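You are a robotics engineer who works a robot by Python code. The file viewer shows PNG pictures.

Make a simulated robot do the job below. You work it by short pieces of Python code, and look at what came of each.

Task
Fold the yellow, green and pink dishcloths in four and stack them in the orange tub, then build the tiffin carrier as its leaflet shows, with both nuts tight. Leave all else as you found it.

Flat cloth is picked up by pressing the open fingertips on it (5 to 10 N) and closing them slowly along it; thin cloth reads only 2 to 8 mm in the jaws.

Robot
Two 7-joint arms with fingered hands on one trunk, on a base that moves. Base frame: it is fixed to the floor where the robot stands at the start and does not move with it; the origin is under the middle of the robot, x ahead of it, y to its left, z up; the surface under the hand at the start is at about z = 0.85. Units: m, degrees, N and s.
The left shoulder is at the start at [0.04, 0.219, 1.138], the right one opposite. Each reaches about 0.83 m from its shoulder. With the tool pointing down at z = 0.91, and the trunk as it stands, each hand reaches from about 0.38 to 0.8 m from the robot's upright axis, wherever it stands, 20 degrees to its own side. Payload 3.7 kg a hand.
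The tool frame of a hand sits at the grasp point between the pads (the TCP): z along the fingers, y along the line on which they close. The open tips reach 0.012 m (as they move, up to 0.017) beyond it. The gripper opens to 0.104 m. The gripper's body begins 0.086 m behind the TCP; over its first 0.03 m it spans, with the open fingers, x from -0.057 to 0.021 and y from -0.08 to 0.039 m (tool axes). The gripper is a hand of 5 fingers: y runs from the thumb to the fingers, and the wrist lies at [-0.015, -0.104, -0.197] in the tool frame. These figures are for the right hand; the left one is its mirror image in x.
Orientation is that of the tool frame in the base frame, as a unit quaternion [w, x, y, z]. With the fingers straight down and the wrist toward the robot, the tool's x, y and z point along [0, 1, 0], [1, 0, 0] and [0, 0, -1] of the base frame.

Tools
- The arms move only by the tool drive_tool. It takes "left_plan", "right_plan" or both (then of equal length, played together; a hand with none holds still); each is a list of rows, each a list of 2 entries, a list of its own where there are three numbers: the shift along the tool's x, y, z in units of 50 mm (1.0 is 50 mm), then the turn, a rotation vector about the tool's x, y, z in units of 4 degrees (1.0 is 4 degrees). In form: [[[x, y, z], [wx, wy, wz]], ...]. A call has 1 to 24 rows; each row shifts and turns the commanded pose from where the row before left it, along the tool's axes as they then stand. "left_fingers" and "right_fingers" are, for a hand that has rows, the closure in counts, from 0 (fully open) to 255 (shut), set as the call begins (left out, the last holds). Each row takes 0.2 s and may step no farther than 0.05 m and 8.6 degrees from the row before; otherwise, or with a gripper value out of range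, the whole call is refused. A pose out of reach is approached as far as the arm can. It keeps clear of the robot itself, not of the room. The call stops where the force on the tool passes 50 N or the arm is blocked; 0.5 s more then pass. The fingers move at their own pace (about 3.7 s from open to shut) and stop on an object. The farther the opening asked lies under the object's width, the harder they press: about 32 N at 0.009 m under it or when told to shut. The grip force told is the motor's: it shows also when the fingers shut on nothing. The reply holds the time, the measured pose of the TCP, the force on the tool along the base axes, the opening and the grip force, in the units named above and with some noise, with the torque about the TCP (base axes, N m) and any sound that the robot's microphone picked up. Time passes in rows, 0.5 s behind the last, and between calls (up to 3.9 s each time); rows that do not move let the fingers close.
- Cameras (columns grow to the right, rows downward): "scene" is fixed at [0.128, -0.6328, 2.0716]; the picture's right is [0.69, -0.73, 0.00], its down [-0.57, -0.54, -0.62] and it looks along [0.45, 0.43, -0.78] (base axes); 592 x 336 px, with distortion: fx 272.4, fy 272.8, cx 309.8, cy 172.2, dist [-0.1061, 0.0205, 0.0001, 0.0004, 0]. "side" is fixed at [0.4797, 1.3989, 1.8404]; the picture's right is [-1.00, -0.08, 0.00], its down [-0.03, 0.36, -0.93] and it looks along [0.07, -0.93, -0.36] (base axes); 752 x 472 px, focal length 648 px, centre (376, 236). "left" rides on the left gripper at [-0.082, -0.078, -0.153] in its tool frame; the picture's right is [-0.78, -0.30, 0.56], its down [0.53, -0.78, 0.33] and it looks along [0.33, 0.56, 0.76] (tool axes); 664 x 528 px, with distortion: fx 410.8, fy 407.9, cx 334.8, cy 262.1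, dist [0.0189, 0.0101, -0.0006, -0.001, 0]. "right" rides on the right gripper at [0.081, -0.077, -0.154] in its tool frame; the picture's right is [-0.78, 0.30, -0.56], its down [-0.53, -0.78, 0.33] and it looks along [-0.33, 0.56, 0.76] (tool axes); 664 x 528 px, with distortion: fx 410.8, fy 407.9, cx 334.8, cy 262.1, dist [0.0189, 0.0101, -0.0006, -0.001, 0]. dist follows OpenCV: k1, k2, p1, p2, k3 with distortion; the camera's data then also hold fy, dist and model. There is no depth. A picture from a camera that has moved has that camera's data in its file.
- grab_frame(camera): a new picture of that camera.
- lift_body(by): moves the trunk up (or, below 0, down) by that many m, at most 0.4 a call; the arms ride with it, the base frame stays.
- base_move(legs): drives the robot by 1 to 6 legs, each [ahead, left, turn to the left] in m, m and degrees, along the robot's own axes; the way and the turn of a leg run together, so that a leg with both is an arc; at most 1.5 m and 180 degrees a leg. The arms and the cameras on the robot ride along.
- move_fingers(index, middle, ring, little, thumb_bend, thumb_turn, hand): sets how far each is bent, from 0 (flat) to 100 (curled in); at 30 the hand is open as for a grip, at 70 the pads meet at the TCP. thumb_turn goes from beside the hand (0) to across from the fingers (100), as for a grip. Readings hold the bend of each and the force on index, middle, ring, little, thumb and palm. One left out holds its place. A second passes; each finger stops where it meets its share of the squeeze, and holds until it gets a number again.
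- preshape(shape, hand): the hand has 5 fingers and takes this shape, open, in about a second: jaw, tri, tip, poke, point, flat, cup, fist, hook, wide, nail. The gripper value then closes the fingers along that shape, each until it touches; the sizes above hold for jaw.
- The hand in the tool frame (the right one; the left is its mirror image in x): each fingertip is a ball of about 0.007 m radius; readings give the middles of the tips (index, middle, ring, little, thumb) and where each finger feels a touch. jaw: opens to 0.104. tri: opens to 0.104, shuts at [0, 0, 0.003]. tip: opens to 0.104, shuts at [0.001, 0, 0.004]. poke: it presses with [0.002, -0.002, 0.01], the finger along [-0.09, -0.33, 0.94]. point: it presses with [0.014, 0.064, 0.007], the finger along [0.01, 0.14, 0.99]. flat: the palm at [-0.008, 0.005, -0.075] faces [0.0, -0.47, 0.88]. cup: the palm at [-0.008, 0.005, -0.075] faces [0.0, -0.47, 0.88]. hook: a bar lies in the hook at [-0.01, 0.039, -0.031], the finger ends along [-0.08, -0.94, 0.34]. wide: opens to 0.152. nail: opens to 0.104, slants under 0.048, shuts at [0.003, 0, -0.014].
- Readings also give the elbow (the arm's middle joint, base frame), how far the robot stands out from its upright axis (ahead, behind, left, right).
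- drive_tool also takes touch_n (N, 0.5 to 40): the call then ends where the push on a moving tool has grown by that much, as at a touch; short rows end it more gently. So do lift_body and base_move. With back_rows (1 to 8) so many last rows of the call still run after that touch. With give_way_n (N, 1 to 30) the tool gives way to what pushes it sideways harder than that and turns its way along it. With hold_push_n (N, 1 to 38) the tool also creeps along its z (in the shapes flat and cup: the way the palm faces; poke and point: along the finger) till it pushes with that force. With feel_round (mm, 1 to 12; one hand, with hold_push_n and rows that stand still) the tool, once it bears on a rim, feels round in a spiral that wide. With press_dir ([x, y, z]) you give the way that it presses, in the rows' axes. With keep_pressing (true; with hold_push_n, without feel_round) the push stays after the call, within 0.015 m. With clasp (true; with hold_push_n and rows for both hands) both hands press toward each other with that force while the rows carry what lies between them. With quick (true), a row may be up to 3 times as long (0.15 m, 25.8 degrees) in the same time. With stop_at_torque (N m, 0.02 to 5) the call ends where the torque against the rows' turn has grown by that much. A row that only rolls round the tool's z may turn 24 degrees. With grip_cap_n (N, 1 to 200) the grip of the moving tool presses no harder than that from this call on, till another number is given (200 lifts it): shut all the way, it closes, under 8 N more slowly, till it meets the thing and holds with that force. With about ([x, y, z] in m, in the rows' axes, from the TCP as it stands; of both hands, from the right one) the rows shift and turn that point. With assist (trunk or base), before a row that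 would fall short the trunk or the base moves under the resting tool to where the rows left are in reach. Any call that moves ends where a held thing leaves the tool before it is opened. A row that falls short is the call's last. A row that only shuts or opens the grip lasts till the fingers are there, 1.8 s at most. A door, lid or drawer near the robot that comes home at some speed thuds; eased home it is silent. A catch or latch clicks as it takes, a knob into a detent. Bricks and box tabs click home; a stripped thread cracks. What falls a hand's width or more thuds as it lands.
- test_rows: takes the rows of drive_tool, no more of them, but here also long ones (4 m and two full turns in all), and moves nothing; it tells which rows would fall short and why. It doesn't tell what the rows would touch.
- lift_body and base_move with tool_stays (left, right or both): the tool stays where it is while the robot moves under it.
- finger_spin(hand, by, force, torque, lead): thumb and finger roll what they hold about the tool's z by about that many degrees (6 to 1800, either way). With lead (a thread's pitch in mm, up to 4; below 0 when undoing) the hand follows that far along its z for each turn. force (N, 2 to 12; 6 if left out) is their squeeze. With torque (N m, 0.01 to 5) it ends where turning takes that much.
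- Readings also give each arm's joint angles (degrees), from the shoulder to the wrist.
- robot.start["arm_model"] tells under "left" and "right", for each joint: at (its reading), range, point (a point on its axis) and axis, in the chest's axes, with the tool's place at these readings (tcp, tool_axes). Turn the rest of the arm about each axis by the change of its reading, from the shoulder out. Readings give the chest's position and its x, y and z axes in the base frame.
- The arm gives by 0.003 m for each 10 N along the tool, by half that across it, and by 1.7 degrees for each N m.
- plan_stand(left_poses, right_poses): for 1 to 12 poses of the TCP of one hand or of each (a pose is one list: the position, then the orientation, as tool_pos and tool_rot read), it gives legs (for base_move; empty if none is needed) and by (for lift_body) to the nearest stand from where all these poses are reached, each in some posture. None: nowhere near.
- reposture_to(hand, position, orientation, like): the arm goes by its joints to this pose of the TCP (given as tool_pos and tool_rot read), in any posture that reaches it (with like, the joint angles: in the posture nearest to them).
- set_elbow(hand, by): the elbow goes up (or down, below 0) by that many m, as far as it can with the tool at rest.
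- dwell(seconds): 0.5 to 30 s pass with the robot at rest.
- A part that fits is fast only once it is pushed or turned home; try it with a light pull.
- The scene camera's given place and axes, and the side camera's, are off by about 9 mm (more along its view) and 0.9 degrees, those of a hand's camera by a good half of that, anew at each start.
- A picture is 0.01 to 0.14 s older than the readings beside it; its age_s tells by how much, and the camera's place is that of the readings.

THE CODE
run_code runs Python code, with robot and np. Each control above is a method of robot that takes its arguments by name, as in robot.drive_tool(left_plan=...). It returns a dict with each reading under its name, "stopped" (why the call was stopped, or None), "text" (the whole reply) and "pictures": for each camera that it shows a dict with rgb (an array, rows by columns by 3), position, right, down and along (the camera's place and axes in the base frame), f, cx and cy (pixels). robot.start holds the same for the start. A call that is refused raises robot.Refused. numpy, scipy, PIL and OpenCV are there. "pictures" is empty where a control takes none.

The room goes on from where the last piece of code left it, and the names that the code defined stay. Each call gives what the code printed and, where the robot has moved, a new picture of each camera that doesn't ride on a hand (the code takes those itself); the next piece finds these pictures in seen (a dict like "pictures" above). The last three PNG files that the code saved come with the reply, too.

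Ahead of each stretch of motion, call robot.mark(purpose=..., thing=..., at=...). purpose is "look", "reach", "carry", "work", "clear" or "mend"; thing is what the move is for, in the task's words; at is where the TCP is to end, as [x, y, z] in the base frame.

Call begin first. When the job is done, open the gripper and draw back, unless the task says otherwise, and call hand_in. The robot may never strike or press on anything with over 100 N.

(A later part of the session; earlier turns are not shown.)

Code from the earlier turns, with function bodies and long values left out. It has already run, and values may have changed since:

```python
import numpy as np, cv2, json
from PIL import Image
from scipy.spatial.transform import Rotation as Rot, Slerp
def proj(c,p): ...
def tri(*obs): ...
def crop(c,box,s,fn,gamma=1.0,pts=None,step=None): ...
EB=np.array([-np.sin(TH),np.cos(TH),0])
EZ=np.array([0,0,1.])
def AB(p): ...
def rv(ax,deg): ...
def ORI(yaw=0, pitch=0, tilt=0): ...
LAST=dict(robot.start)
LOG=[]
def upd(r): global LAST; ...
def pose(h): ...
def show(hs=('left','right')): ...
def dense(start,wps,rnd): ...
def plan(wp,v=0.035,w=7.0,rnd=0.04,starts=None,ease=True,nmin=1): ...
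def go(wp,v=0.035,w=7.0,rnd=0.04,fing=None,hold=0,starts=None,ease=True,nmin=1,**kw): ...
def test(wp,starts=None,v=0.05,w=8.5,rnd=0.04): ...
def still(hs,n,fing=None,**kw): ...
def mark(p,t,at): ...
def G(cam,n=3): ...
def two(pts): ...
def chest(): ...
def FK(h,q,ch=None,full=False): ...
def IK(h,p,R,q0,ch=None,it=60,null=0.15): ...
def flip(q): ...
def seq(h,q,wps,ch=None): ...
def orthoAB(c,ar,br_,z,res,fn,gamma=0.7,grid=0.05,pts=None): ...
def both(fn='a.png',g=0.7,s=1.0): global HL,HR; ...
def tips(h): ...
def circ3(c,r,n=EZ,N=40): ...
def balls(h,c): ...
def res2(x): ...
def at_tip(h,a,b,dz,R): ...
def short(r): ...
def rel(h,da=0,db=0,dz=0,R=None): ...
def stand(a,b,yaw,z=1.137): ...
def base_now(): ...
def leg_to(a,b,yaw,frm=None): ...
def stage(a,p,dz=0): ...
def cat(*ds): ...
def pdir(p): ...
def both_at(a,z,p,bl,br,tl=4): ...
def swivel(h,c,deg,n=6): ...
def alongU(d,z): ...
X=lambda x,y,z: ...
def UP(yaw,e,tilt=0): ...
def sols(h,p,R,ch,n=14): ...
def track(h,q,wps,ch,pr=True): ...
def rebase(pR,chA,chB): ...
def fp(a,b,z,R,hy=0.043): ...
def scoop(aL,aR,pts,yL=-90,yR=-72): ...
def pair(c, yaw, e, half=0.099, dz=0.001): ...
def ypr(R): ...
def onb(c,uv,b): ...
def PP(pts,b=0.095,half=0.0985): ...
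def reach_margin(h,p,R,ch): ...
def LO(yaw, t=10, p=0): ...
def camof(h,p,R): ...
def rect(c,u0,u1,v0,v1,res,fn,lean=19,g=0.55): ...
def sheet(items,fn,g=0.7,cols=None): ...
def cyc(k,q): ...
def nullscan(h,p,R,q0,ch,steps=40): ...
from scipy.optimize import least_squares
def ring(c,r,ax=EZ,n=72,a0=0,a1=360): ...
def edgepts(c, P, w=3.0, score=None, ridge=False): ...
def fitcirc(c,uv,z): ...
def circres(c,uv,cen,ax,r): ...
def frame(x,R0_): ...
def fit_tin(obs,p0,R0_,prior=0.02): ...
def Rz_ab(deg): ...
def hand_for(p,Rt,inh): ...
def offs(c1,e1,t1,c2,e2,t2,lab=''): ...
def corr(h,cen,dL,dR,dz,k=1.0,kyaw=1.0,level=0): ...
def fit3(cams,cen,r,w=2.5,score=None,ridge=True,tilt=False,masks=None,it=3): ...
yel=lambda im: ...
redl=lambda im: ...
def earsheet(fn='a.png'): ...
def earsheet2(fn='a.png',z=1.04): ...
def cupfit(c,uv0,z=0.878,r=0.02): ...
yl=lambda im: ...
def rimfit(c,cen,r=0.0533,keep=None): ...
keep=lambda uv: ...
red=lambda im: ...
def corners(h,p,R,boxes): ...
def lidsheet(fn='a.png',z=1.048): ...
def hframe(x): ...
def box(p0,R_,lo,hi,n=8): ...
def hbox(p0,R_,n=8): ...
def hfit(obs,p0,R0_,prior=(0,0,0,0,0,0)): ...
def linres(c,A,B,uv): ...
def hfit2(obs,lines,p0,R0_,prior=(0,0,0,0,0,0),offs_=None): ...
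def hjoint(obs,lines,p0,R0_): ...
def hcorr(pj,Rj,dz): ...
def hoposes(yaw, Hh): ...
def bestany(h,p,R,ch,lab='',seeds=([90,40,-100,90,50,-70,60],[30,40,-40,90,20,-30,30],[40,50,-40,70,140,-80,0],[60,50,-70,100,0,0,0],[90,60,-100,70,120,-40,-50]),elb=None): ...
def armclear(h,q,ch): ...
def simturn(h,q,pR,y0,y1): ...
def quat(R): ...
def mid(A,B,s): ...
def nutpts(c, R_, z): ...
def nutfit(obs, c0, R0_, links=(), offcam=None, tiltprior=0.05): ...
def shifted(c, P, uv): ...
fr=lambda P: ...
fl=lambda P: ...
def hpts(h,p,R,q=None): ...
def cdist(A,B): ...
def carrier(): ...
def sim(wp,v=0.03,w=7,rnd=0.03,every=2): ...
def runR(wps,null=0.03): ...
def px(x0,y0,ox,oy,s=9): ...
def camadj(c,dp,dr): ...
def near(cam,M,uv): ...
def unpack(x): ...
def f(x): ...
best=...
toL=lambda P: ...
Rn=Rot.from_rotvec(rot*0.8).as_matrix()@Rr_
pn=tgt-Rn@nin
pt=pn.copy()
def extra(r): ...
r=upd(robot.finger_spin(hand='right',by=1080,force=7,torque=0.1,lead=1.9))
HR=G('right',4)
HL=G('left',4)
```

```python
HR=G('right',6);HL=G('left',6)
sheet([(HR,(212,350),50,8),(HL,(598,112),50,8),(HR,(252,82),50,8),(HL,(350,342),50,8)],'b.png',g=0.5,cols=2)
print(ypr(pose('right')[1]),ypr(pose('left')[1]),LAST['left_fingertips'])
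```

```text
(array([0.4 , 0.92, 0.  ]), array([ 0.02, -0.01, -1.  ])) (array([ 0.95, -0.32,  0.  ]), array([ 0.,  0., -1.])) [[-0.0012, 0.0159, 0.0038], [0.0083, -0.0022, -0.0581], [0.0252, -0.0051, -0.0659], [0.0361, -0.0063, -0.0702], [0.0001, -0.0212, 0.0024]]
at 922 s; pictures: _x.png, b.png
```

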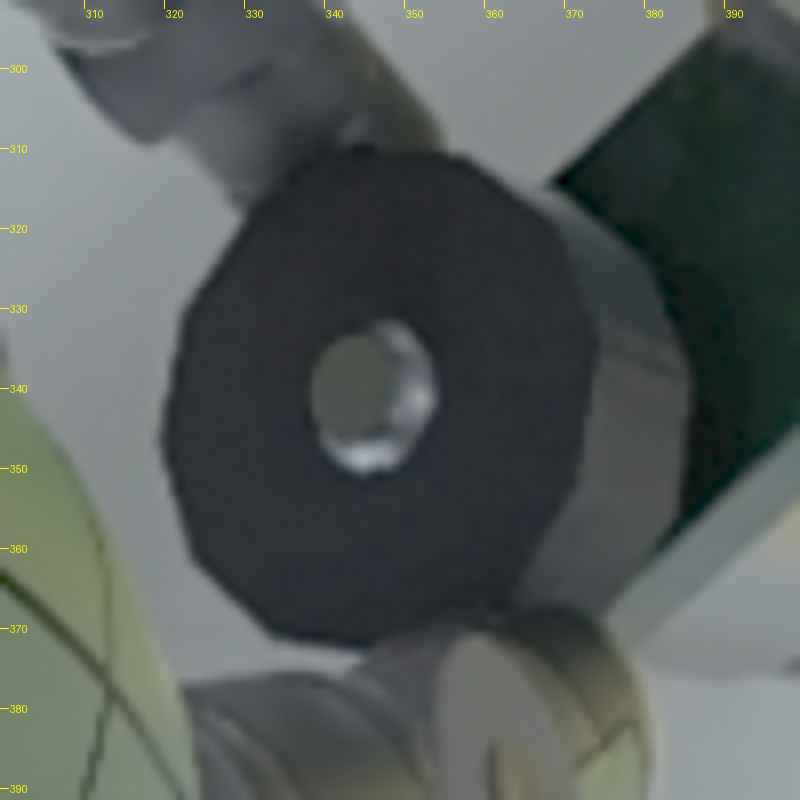

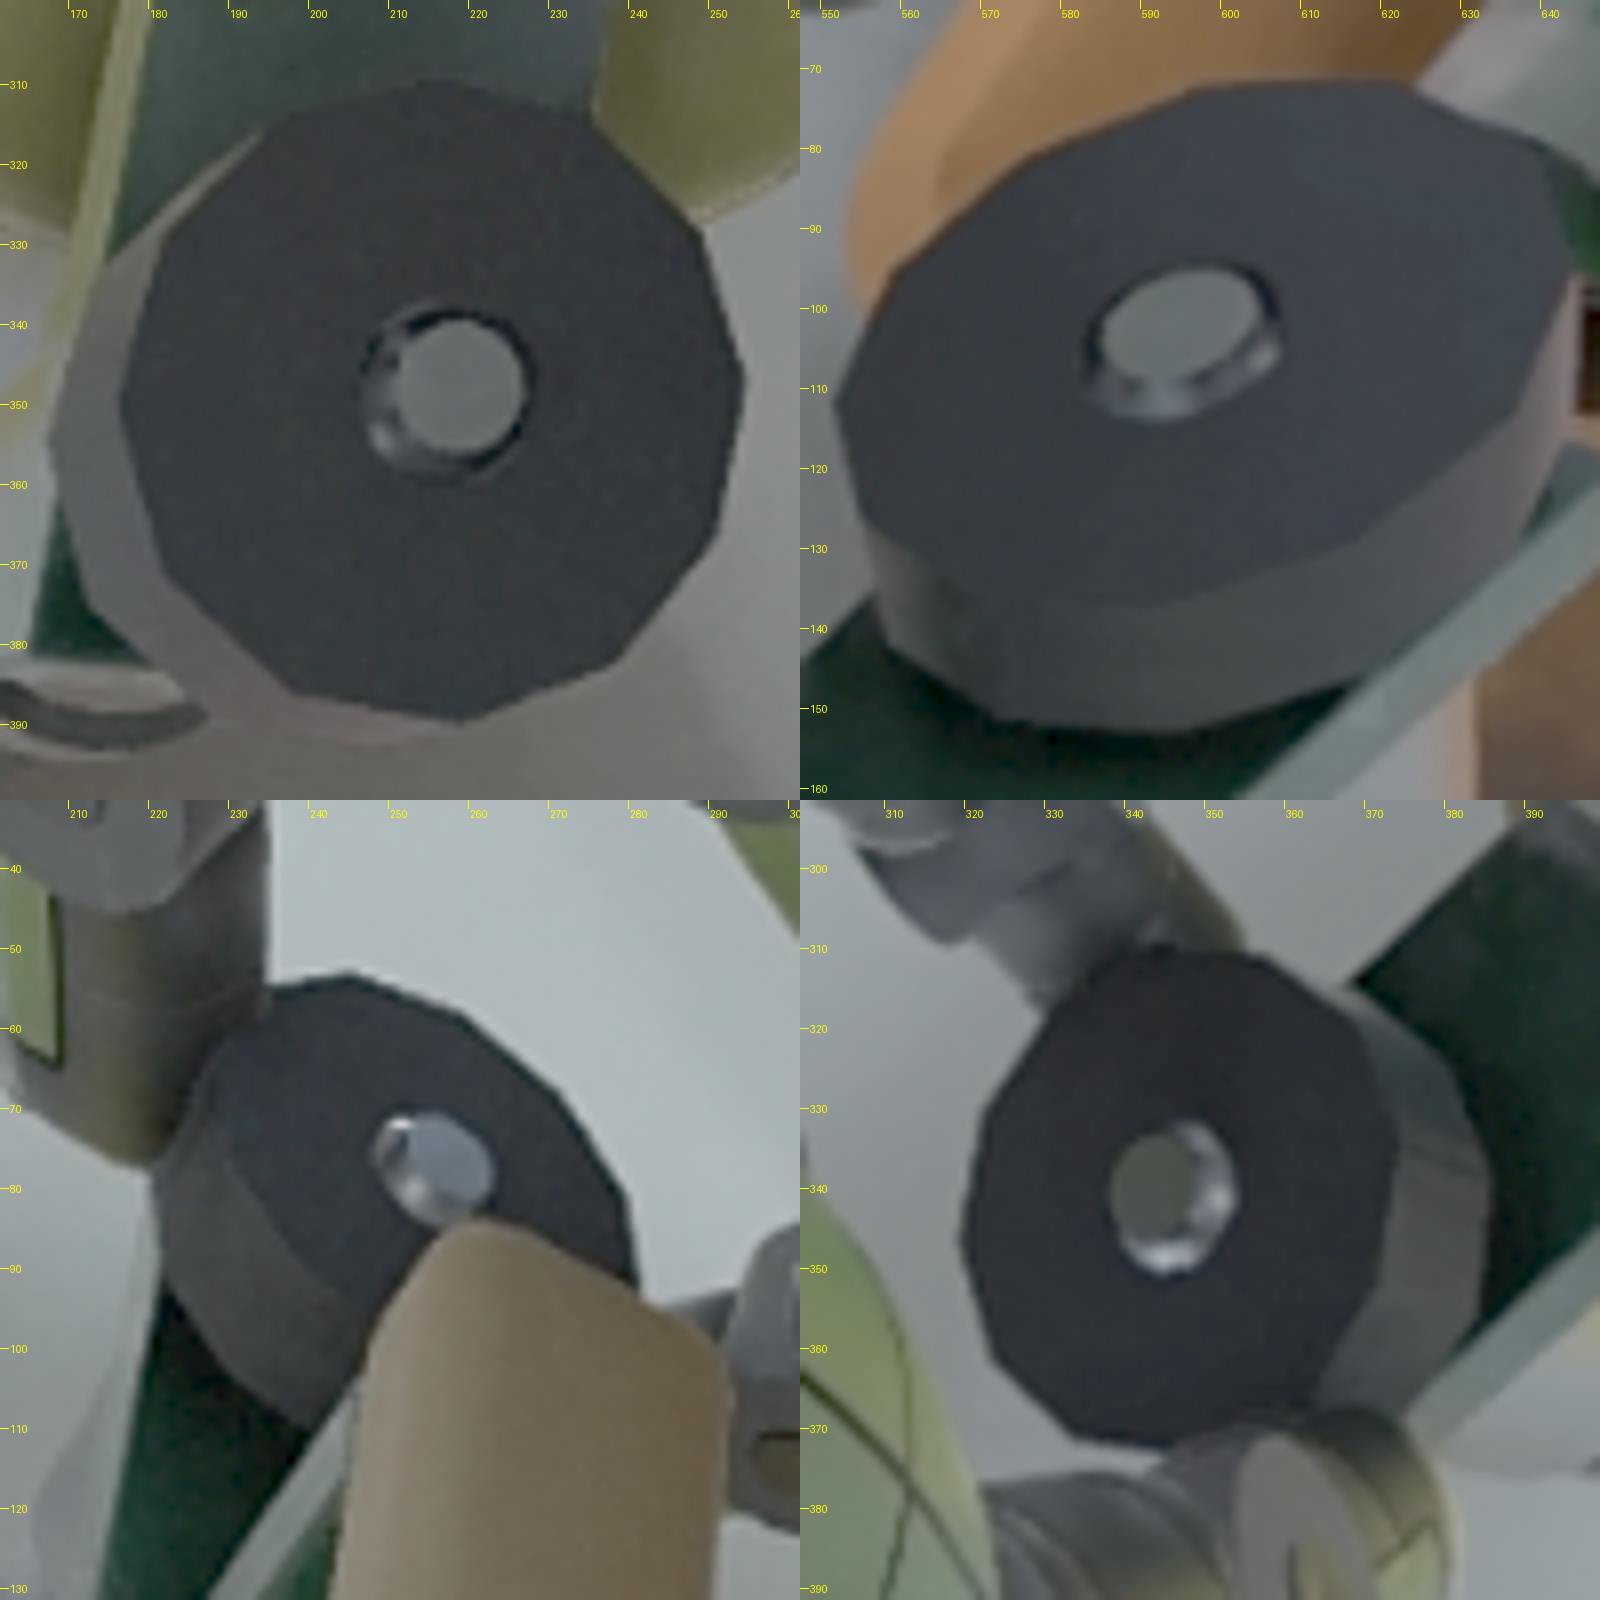

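```python
p1=px(162,300,0,0,8);p2=px(548,62,800,0,8);p3=px(202,32,0,800,8);p4=px(300,292,800,800,8)
pr_,Rr_=pose('right'); pl_,Rl_=pose('left')
OB=dict(tR_R=p1([(461,386)]),tR_L=p2([(1181,324)]),tL_R=p3([(450,1157)]),tL_L=p4([(1155,1188)]),
 c2_R=p1([(435,80),(592,118),(702,228),(746,380),(716,540),(618,660),(462,724),(295,692),(165,572),(119,398),(162,238),(280,120)]),
 c2_L=p2([(1400,82),(1205,88),(1030,160),(893,272),(835,405),(866,530),(1540,145),(1577,268),(1515,415)]),
 c1_R=p3([(350,973),(462,1015),(560,1095),(625,1195)]),
 c1_L=p4([(1262,955),(1358,1030),(1400,1150),(1380,1282),(1075,1438),(992,1358),(960,1238),(982,1118)]))
def fit2(OB):
    cam0=np.r_[best.x[:6]]
    L0=camadj(HL,cam0[:3],cam0[3:6])
    tR0,_=tri((HR,OB['tR_R'][0]),(L0,OB['tR_L'][0])); tL0,_=tri((HR,OB['tL_R'][0]),(L0,OB['tL_L'][0]))
    def un(x): return camadj(HL,cam0[:3]+x[:3],cam0[3:]+x[3:6]),tR0+x[6:9],tL0+x[9:12],tR0+x[12:15],tL0+x[15:18],ORI(np.degrees(x[18])),ORI(np.degrees(x[19]))
    def f(x):
        L,tR,tL,c2,c1,R2,R1=un(x); o=[]
        for cam,P,k in ((HR,tR,'tR_R'),(L,tR,'tR_L'),(HR,tL,'tL_R'),(L,tL,'tL_L')): o+=list((proj(cam,P)-OB[k]).ravel()*2)
        for cam,c,R,k in ((HR,c2,R2,'c2_R'),(L,c2,R2,'c2_L'),(HR,c1,R1,'c1_R'),(L,c1,R1,'c1_L')): o+=near(cam,nutpts(c,R,0),OB[k])
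        return np.r_[o,x[:3]/.003*.4,x[3:6]/.01*.4,(tR[2]-tL[2])/.002*.4,(tL-c1)[:2]/.0004*.4,(tR-c2)[:2]/.0004*.4]
    b=None
    for y2 in (0,10,20):
      for y1 in (0,10,20):
        x0=np.zeros(20); x0[14]=x0[17]=-.002; x0[18:]=np.radians([y2,y1])
        s=least_squares(f,x0,loss='soft_l1',x_scale=[.001]*3+[.01]*3+[.001]*12+[.05]*2)
        if b is None or s.cost<b.cost: b=s
    L,tR,tL,c2,c1,R2,R1=un(b.x); Rm=Rot.from_rotvec(cam0[3:]+b.x[3:6]).as_matrix(); hp=HL['position'].copy()
    toL=lambda P: hp+Rm.T@(P-L['position'])
    hd=np.degrees(np.arctan2(*AB(tR-tL)[1::-1]))
    print('rms %.2f'%np.sqrt(np.mean(b.fun**2)),'c2',AB(c2),'c1',AB(c1),'c1L',AB(toL(c1)),'proud mm R %.2f L %.2f'%((tR-c2)[2]*1000,(tL-c1)[2]*1000),'dist %.4f heading %.1f'%(np.linalg.norm(tR-tL),hd),'flat yaws R %.1f L %.1f'%tuple(np.degrees(b.x[18:])%30),'rel. bar R %.1f L %.1f'%tuple((np.degrees(b.x[18:])-hd)%30))
    return c2,c1,toL(c1),hd,np.degrees(b.x[18:])
c2,c1,c1L,hd,fy=fit2(OB)
```

```text
rms 0.33 c2 [ 0.4488 -0.2549  1.0354] c1 [ 0.4599 -0.1161  1.0343] c1L [ 0.4662 -0.1098  1.0338] proud mm R 1.28 L 1.99 dist 0.1392 heading -94.5 flat yaws R 21.1 L 9.7 rel. bar R 25.6 L 14.2
at 922 s; pictures: none, as the robot has not moved
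```

```python
nL=(c1+c1L)/2; nR=c2+(c1L-c1)/2; cc=(nL+nR)/2; vb=(nL-nR)/np.linalg.norm(nL-nR)
Rr2=ORI(37.5); pr2=c2-Rr2@np.array([0.0006,-0.0008,-0.0015])
wp=dict(right=[(pr_+EZ*0.022-EB*0.004,ORI(60)),(pr2+EZ*0.024,Rr2),(pr2,Rr2)])
sim(wp,v=0.012,w=5,rnd=0.012,every=1); r=test(wp)
```

```text
0 hands 0.059 1 1 carr L 0.027 R 0.028 soap 0.222 err 0.000 0.000 [ 85.  24. -85. 114.  50. -94.  86.] [ 72.  32. -59.  79.  95. -79. -42.] elbR [ 0.2  -0.44  1.15]
1 hands 0.063 1 1 carr L 0.027 R 0.036 soap 0.223 err 0.000 0.000 [ 85.  24. -85. 114.  50. -93.  86.] [ 73.  33. -59.  80.  94. -78. -38.] elbR [ 0.2  -0.44  1.16]
2 hands 0.067 1 1 carr L 0.027 R 0.033 soap 0.225 err 0.000 0.000 [ 86.  24. -85. 114.  51. -93.  87.] [ 73.  35. -59.  84.  93. -77. -32.] elbR [ 0.19 -0.45  1.16]
3 hands 0.059 7 7 carr L 0.027 R 0.026 soap 0.226 err 0.000 0.000 [ 86.  24. -86. 114.  51. -93.  87.] [ 73.  37. -59.  89.  91. -75. -25.] elbR [ 0.18 -0.46  1.16]
4 hands 0.050 7 7 carr L 0.027 R 0.020 soap 0.227 err 0.000 0.000 [ 86.  24. -86. 114.  51. -92.  87.] [ 72.  40. -60.  94.  88. -74. -18.] elbR [ 0.17 -0.46  1.16]
5 hands 0.043 7 7 carr L 0.027 R 0.015 soap 0.229 err 0.000 0.000 [ 87.  24. -86. 114.  51. -92.  87.] [ 72.  42. -60.  98.  86. -73. -11.] elbR [ 0.15 -0.47  1.16]
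6 hands 0.036 7 7 carr L 0.027 R 0.011 soap 0.230 err 0.000 0.000 [ 87.  24. -87. 114.  51. -92.  87.] [ 71.  44. -60. 102.  83. -72.  -5.] elbR [ 0.15 -0.48  1.16]
7 hands 0.033 7 7 carr L 0.027 R 0.009 soap 0.231 err 0.000 0.000 [ 87.  24. -87. 114.  51. -92.  88.] [ 71.  45. -61. 105.  81. -71.  -1.] elbR [ 0.14 -0.48  1.16]
8 hands 0.033 7 7 carr L 0.027 R 0.008 soap 0.232 err 0.000 0.000 [ 88.  24. -87. 114.  52. -92.  88.] [ 69.  46. -61. 105.  80. -70.  -2.] elbR [ 0.14 -0.48  1.16]
9 hands 0.034 7 7 carr L 0.027 R 0.008 soap 0.233 err 0.000 0.000 [ 88.  24. -88. 114.  52. -91.  88.] [ 69.  46. -62. 105.  80. -69.  -2.] elbR [ 0.14 -0.48  1.15]
every row is in reach
right fingertips at the last pose, as now bent (base frame): [[0.428, -0.311, 1.03], [0.403, -0.334, 1.082], [0.408, -0.349, 1.09], [0.412, -0.359, 1.097], [0.376, -0.338, 1.032]]
at 922 s; pictures: scene, side
```

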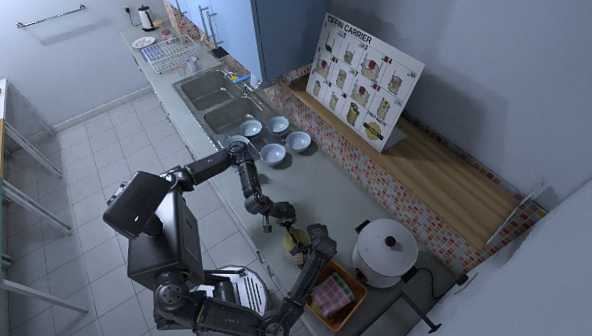

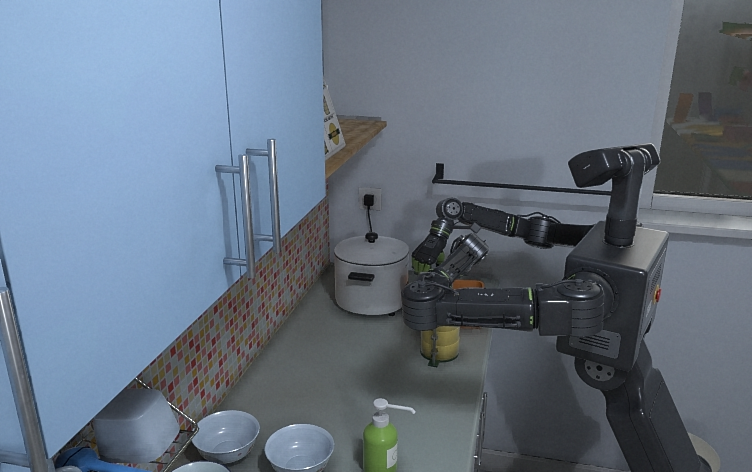

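```python
mark('mend','second nut',pr2)
go(wp,v=0.012,w=5,rnd=0.012,hold=1,touch_n=5); show()
HR=G('right',4);HL=G('left',4)
p,R=pose('right'); print(proj(HR,[p+R@np.array([0.0006,-0.0008,-0.0015]),c2]),ypr(R))
sheet([(HR,(325,340),60,6.5),(HL,(590,100),70,5.5)],'b.png',g=0.5,cols=2)
Image.fromarray(np.hstack([HL['rgb'],HR['rgb']])).save('a.png')
```

```text
t 926.1 stopped: None base [0.0226, 0.0112, -27.5] chest z 1.2301
  left xyz [ 0.4436 -0.1836  1.0332] abz [ 0.4674 -0.1095  1.0332] F [-1.2, -0.5, 0.7] T [-0.02, -0.01, -0.22] open 0.0199 grip 11.7 ff [12.6, 0.0, 0.0, 0.1, 13.1, 0.1] 
     q [84.7, 24.0, -84.1, 114.4, 49.8, -94.0, 86.2] elbow [0.4721, 0.149, 1.2051]
  right xyz [ 0.4025 -0.3242  1.0343] abz [ 0.4496 -0.2549  1.0343] F [0.5, -0.1, 0.4] T [0.0, 0.06, 0.04] open 0.0443 grip 0.1 ff [0.1, 0.1, 0.0, 0.0, 0.1, 0.1] 
     q [68.7, 45.5, -61.1, 105.4, 79.0, -69.7, -0.8] elbow [0.0559, -0.495, 1.1549]
[[326.278  338.9171]
 [326.1388 338.9175]] (array([ 0.8,  0.6, -0. ]), array([ 0., -0., -1.]))
at 926 s; pictures: scene, side, _x.png, b.png, a.png
```

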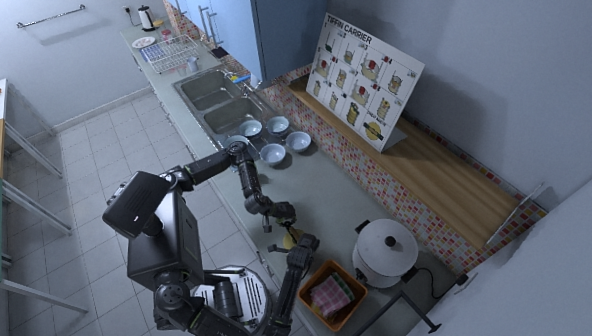

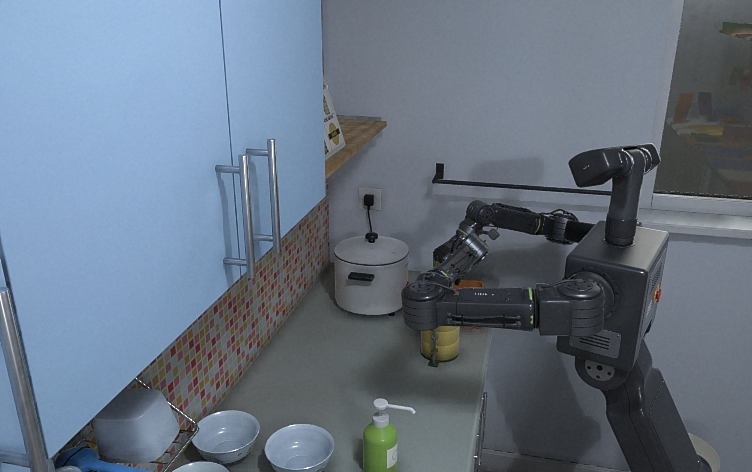

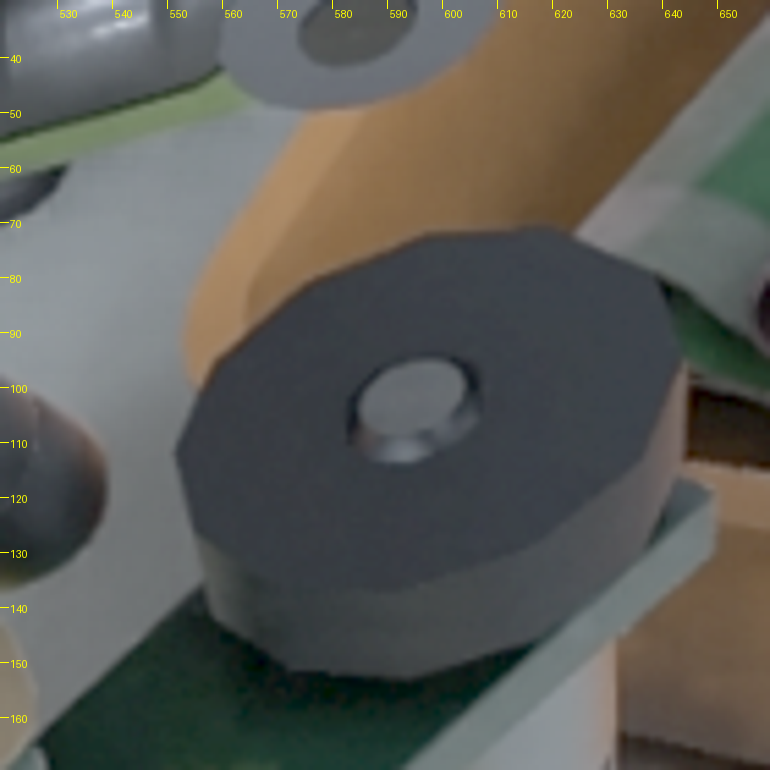

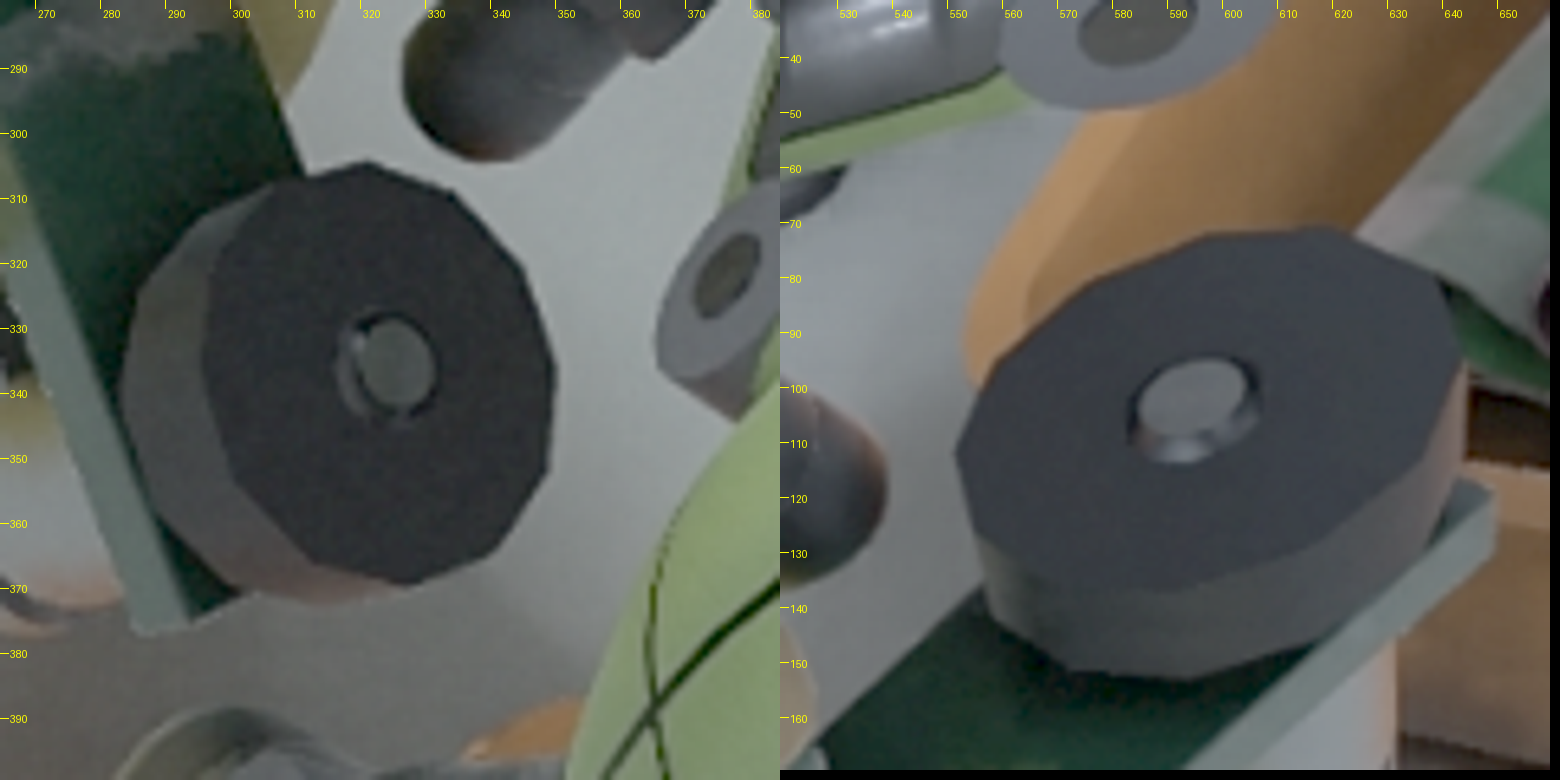

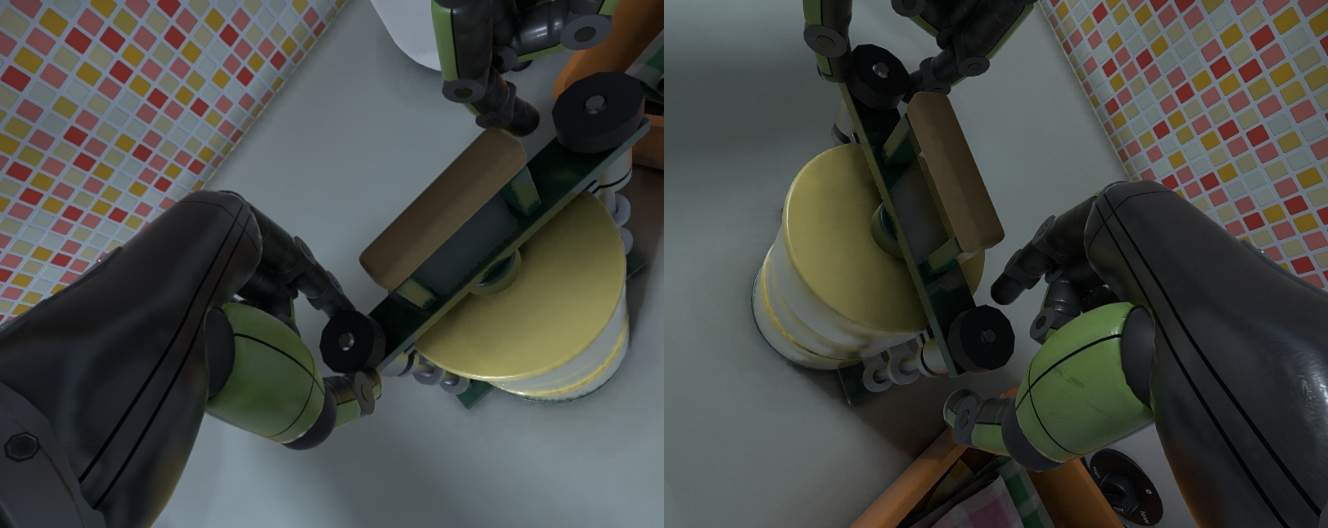

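```python
p,R=pose('right'); T=tips('right')
def ball(c,P,r,n=40):
    v=P-c['position']; v/=np.linalg.norm(v); a=np.cross(v,[0,0,1.]); a/=np.linalg.norm(a); b=np.cross(v,a); t=np.linspace(0,2*np.pi,n)
    return P+r*(np.outer(np.cos(t),a)+np.outer(np.sin(t),b))
pp=px(265,280,0,0,6.5); pq=px(520,30,780,0,5.5)
obs=[(HR,'v',0,pp([(368,162),(452,190),(522,268),(556,372),(548,475),(492,553),(405,585),(310,562),(236,482),(204,378)])),(HR,'v',0.011,pp([(120,392),(138,290),(200,215),(158,500)])),
     (HL,'v',0,pq([(1322,227),(1208,235),(1088,284),(994,362),(955,455),(975,535),(1435,272),(1463,358),(1423,457)]))]
cn,Rn_=nutfit(obs,c2,ORI(21.1),offcam=HL,tiltprior=0.02); print('nut in tool mm',np.round((cn-p)@R*1000,1))
line=np.linspace(T[0],T[4],30); axis=np.linspace(cn,cn-EZ*0.011,6)
crop(HR,(270,260,380,440),7,'b.png',0.5,pts=np.vstack([ball(HR,T[0],.007),ball(HR,T[4],.007),line,axis]))
```

```text
rms 5.71 sd mm [0.41 0.15 0.67] deg [0.5 0.6 0.3] cam off [ 6.  -3.9 -4.8]
nut in tool mm [ 1.7  0.1 -0.8]
at 926 s; pictures: b.png
```

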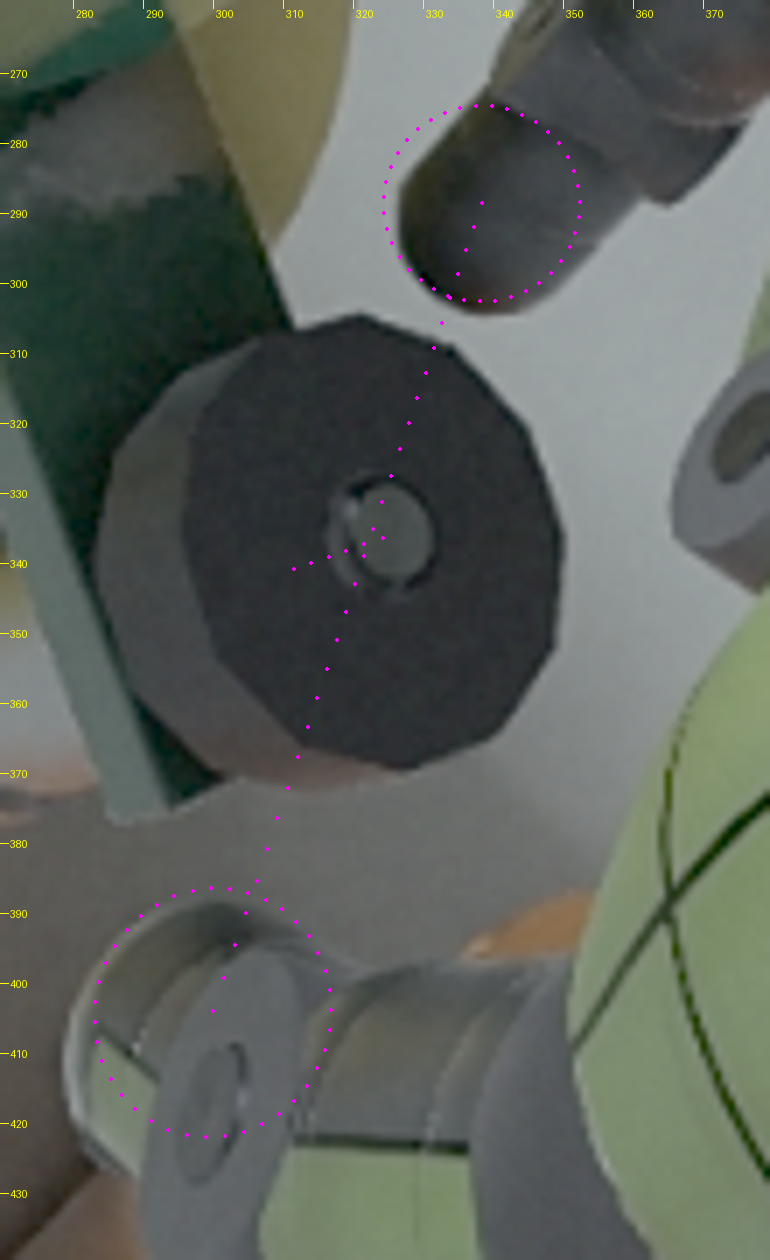

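```python
p,R=pose('left'); T=tips('left'); print('nut in left tool',np.round((c1L-p)@R*1000,1), LAST['left_fingertips'], {k:v for k,v in LAST.items() if 'touch' in k})
line=np.linspace(T[0],T[4],30); axis=np.linspace(c1L,c1L-EZ*0.011,6)
crop(HL,(295,275,405,425),7,'b.png',0.5,pts=np.vstack([ball(HL,T[0],.007),ball(HL,T[4],.007),line,axis]))
```

```text
nut in left tool [-0.7 -1.1 -0.6] [[-0.0012, 0.0159, 0.0038], [0.0083, -0.0022, -0.0581], [0.0252, -0.0051, -0.0659], [0.0361, -0.0063, -0.0702], [0.0001, -0.0212, 0.0024]] {'left_touch': [[-0.001, 0.0122, 0.004], None, None, None, [-0.0015, -0.0154, 0.0029]], 'right_touch': [[0.0014, 0.0135, 0.0041], None, None, None, [0.0024, -0.0133, 0.0031]]}
at 926 s; pictures: b.png
```

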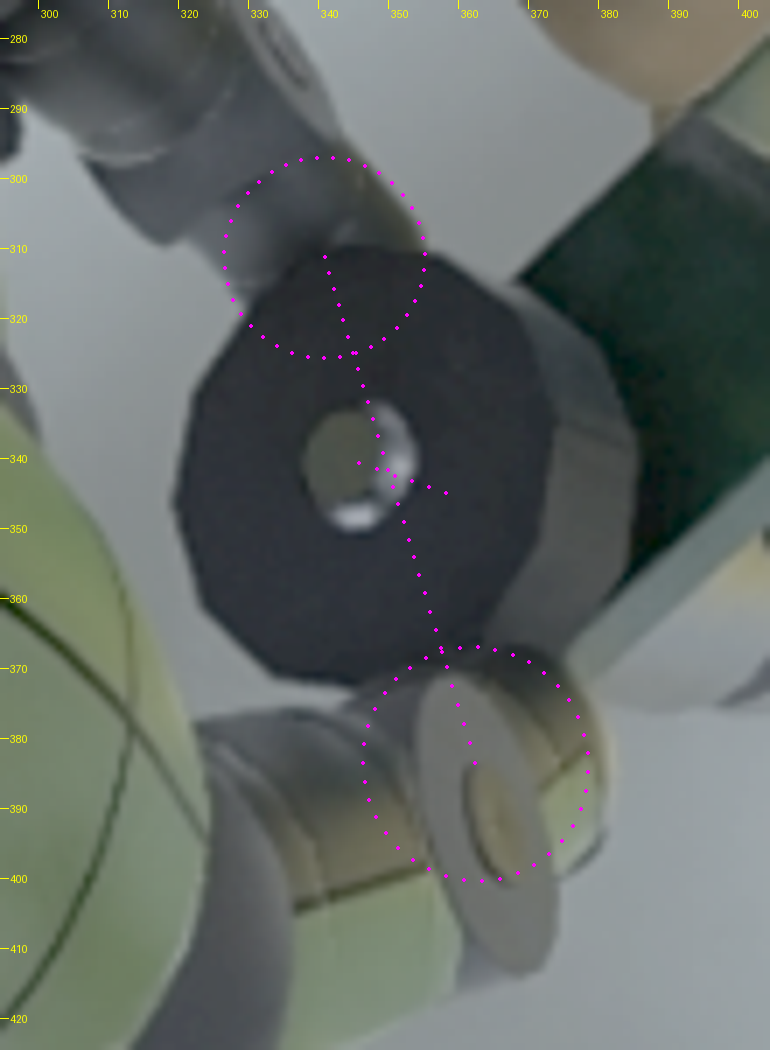

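```python
Z=[[0,0,0],[0,0,0]]
mark('reach','second nut',pose('right')[0])
for k in ('left_touch','right_touch'): LAST.pop(k,None)
r=upd(robot.drive_tool(right_plan=[[[0.0022/0.05,0.0,0.0008/0.05],[0,0,0]]]+[Z]*6,left_plan=[Z]*7,right_fingers=255,left_fingers=255,grip_cap_n=24))
def st():
    show(); print({k:LAST.get(k) for k in ('left_touch','right_touch')},[ (h,LAST[h+'_fingertips'][0],LAST[h+'_fingertips'][4],round(np.degrees(np.arctan2(*AB(pose(h)[1][:,1])[1::-1])),1)) for h in ('left','right')],extra(LAST)[3:])
st()
def look(fn='b.png'):
    global HL,HR
    HR=G('right',5);HL=G('left',5); sheet([(HR,(322,342),50,8),(HL,(350,342),50,8)],fn,g=0.5,cols=2)
look()
```

```text
t 928.0 stopped: None base [0.0226, 0.0112, -27.5] chest z 1.2301
  left xyz [ 0.4438 -0.1837  1.0331] abz [ 0.4677 -0.1096  1.0331] F [-0.6, -0.4, 0.9] T [-0.03, 0.02, -0.28] open 0.0182 grip 25.0 ff [23.5, 0.0, 0.0, 0.0, 23.4, 0.0] 
     q [84.7, 24.0, -84.0, 114.4, 49.9, -94.0, 86.1] elbow [0.4721, 0.15, 1.2049]
  right xyz [ 0.4016 -0.3225  1.0326] abz [ 0.4484 -0.2534  1.0326] F [1.6, -1.0, 0.3] T [0.0, 0.0, -0.06] open 0.0217 grip 23.8 ff [23.2, 0.1, 0.1, 0.1, 22.5, 0.0] 
     q [68.5, 45.6, -61.1, 106.1, 78.5, -69.5, -0.1] elbow [0.0549, -0.4949, 1.1539]
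{'left_touch': [[0.0005, 0.012, 0.0041], None, None, None, [-0.0014, -0.0157, 0.0029]], 'right_touch': [[0.0011, 0.0154, 0.0037], None, None, None, [0.0012, -0.0117, 0.002]]} [('left', [-0.0012, 0.0159, 0.0038], [0.0001, -0.0212, 0.0024], np.float64(-18.7)), ('right', [0.0009, 0.0202, 0.0042], [0.0011, -0.0176, 0.0023], np.float64(37.0))] ['trunk travel left (down, up): [-0.467, 0.004]', 'stands out: [0.56, 0.29, 0.39, 0.51]']
at 928 s; pictures: scene, side, _x.png, b.png
```

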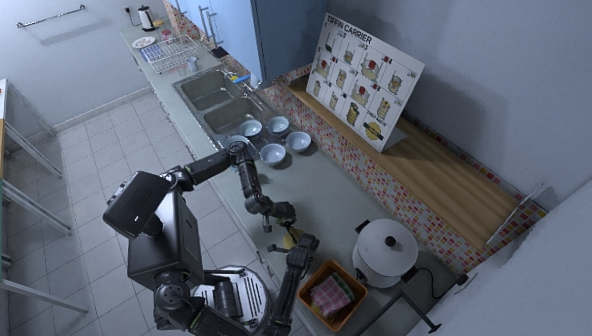

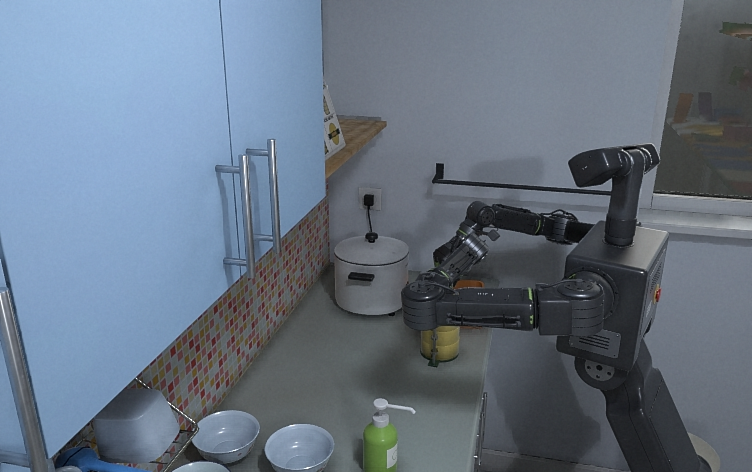

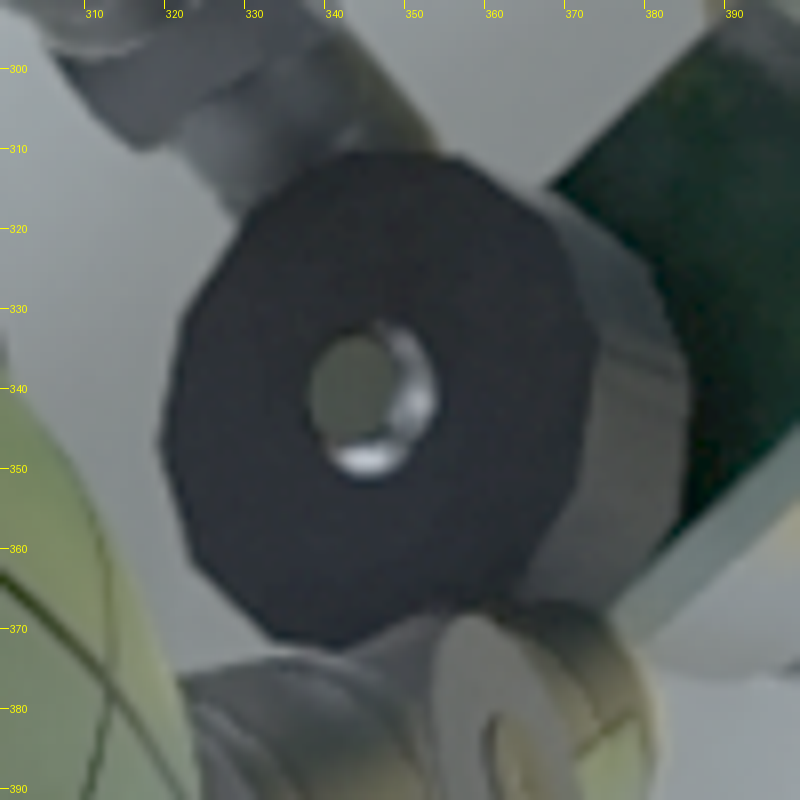

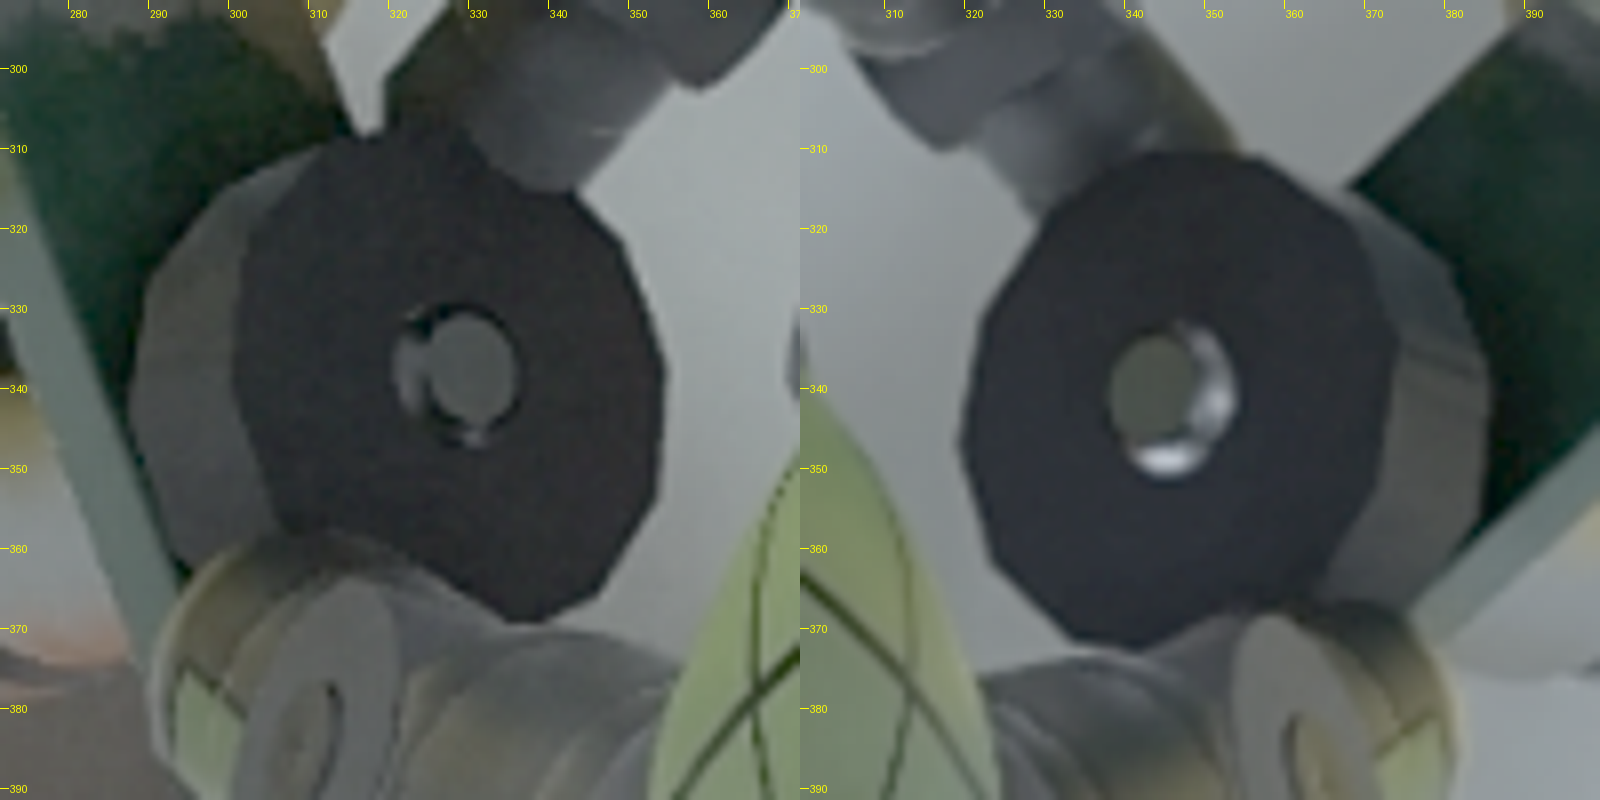

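```python
mark('work','first nut',pose('left')[0])
r=upd(robot.drive_tool(left_plan=[[[0,0,0],[0,0,1.5/4]]]*20,about=[-0.0007,-0.0012,0.0],stop_at_torque=0.6))
st(); look()
```

```text
t 933.1 stopped: None base [0.0226, 0.0112, -27.5] chest z 1.2301
  left xyz [ 0.4449 -0.1832  1.0336] abz [ 0.4687 -0.1089  1.0336] F [1.6, -0.2, 0.3] T [0.03, -0.03, 0.41] open 0.0181 grip 23.8 ff [28.3, 0.0, 0.0, 0.0, 27.0, 0.1] 
     q [83.5, 32.5, -82.2, 115.0, 56.6, -73.8, 55.0] elbow [0.473, 0.1958, 1.2021]
  right xyz [ 0.4014 -0.3222  1.0327] abz [ 0.4482 -0.2531  1.0327] F [0.4, -1.4, 0.3] T [-0.02, 0.0, -0.08] open 0.0215 grip 24.4 ff [22.4, 0.1, 0.0, 0.1, 22.8, 0.0] 
     q [68.5, 45.7, -61.1, 106.2, 78.6, -69.5, -0.1] elbow [0.0539, -0.4949, 1.1542]
{'left_touch': [[-0.0007, 0.0129, 0.0046], None, None, None, [-0.0049, -0.0146, 0.0029]], 'right_touch': [[0.0007, 0.0153, 0.0037], None, None, None, [0.0, -0.0137, 0.0032]]} [('left', [-0.0005, 0.0171, 0.004], [-0.0059, -0.0186, 0.0036], np.float64(-47.7)), ('right', [0.001, 0.0185, 0.0044], [0.0015, -0.0172, 0.0031], np.float64(37.0))] ['stands out: [0.56, 0.29, 0.43, 0.51]']
at 933 s; pictures: scene, side, _x.png, b.png
```

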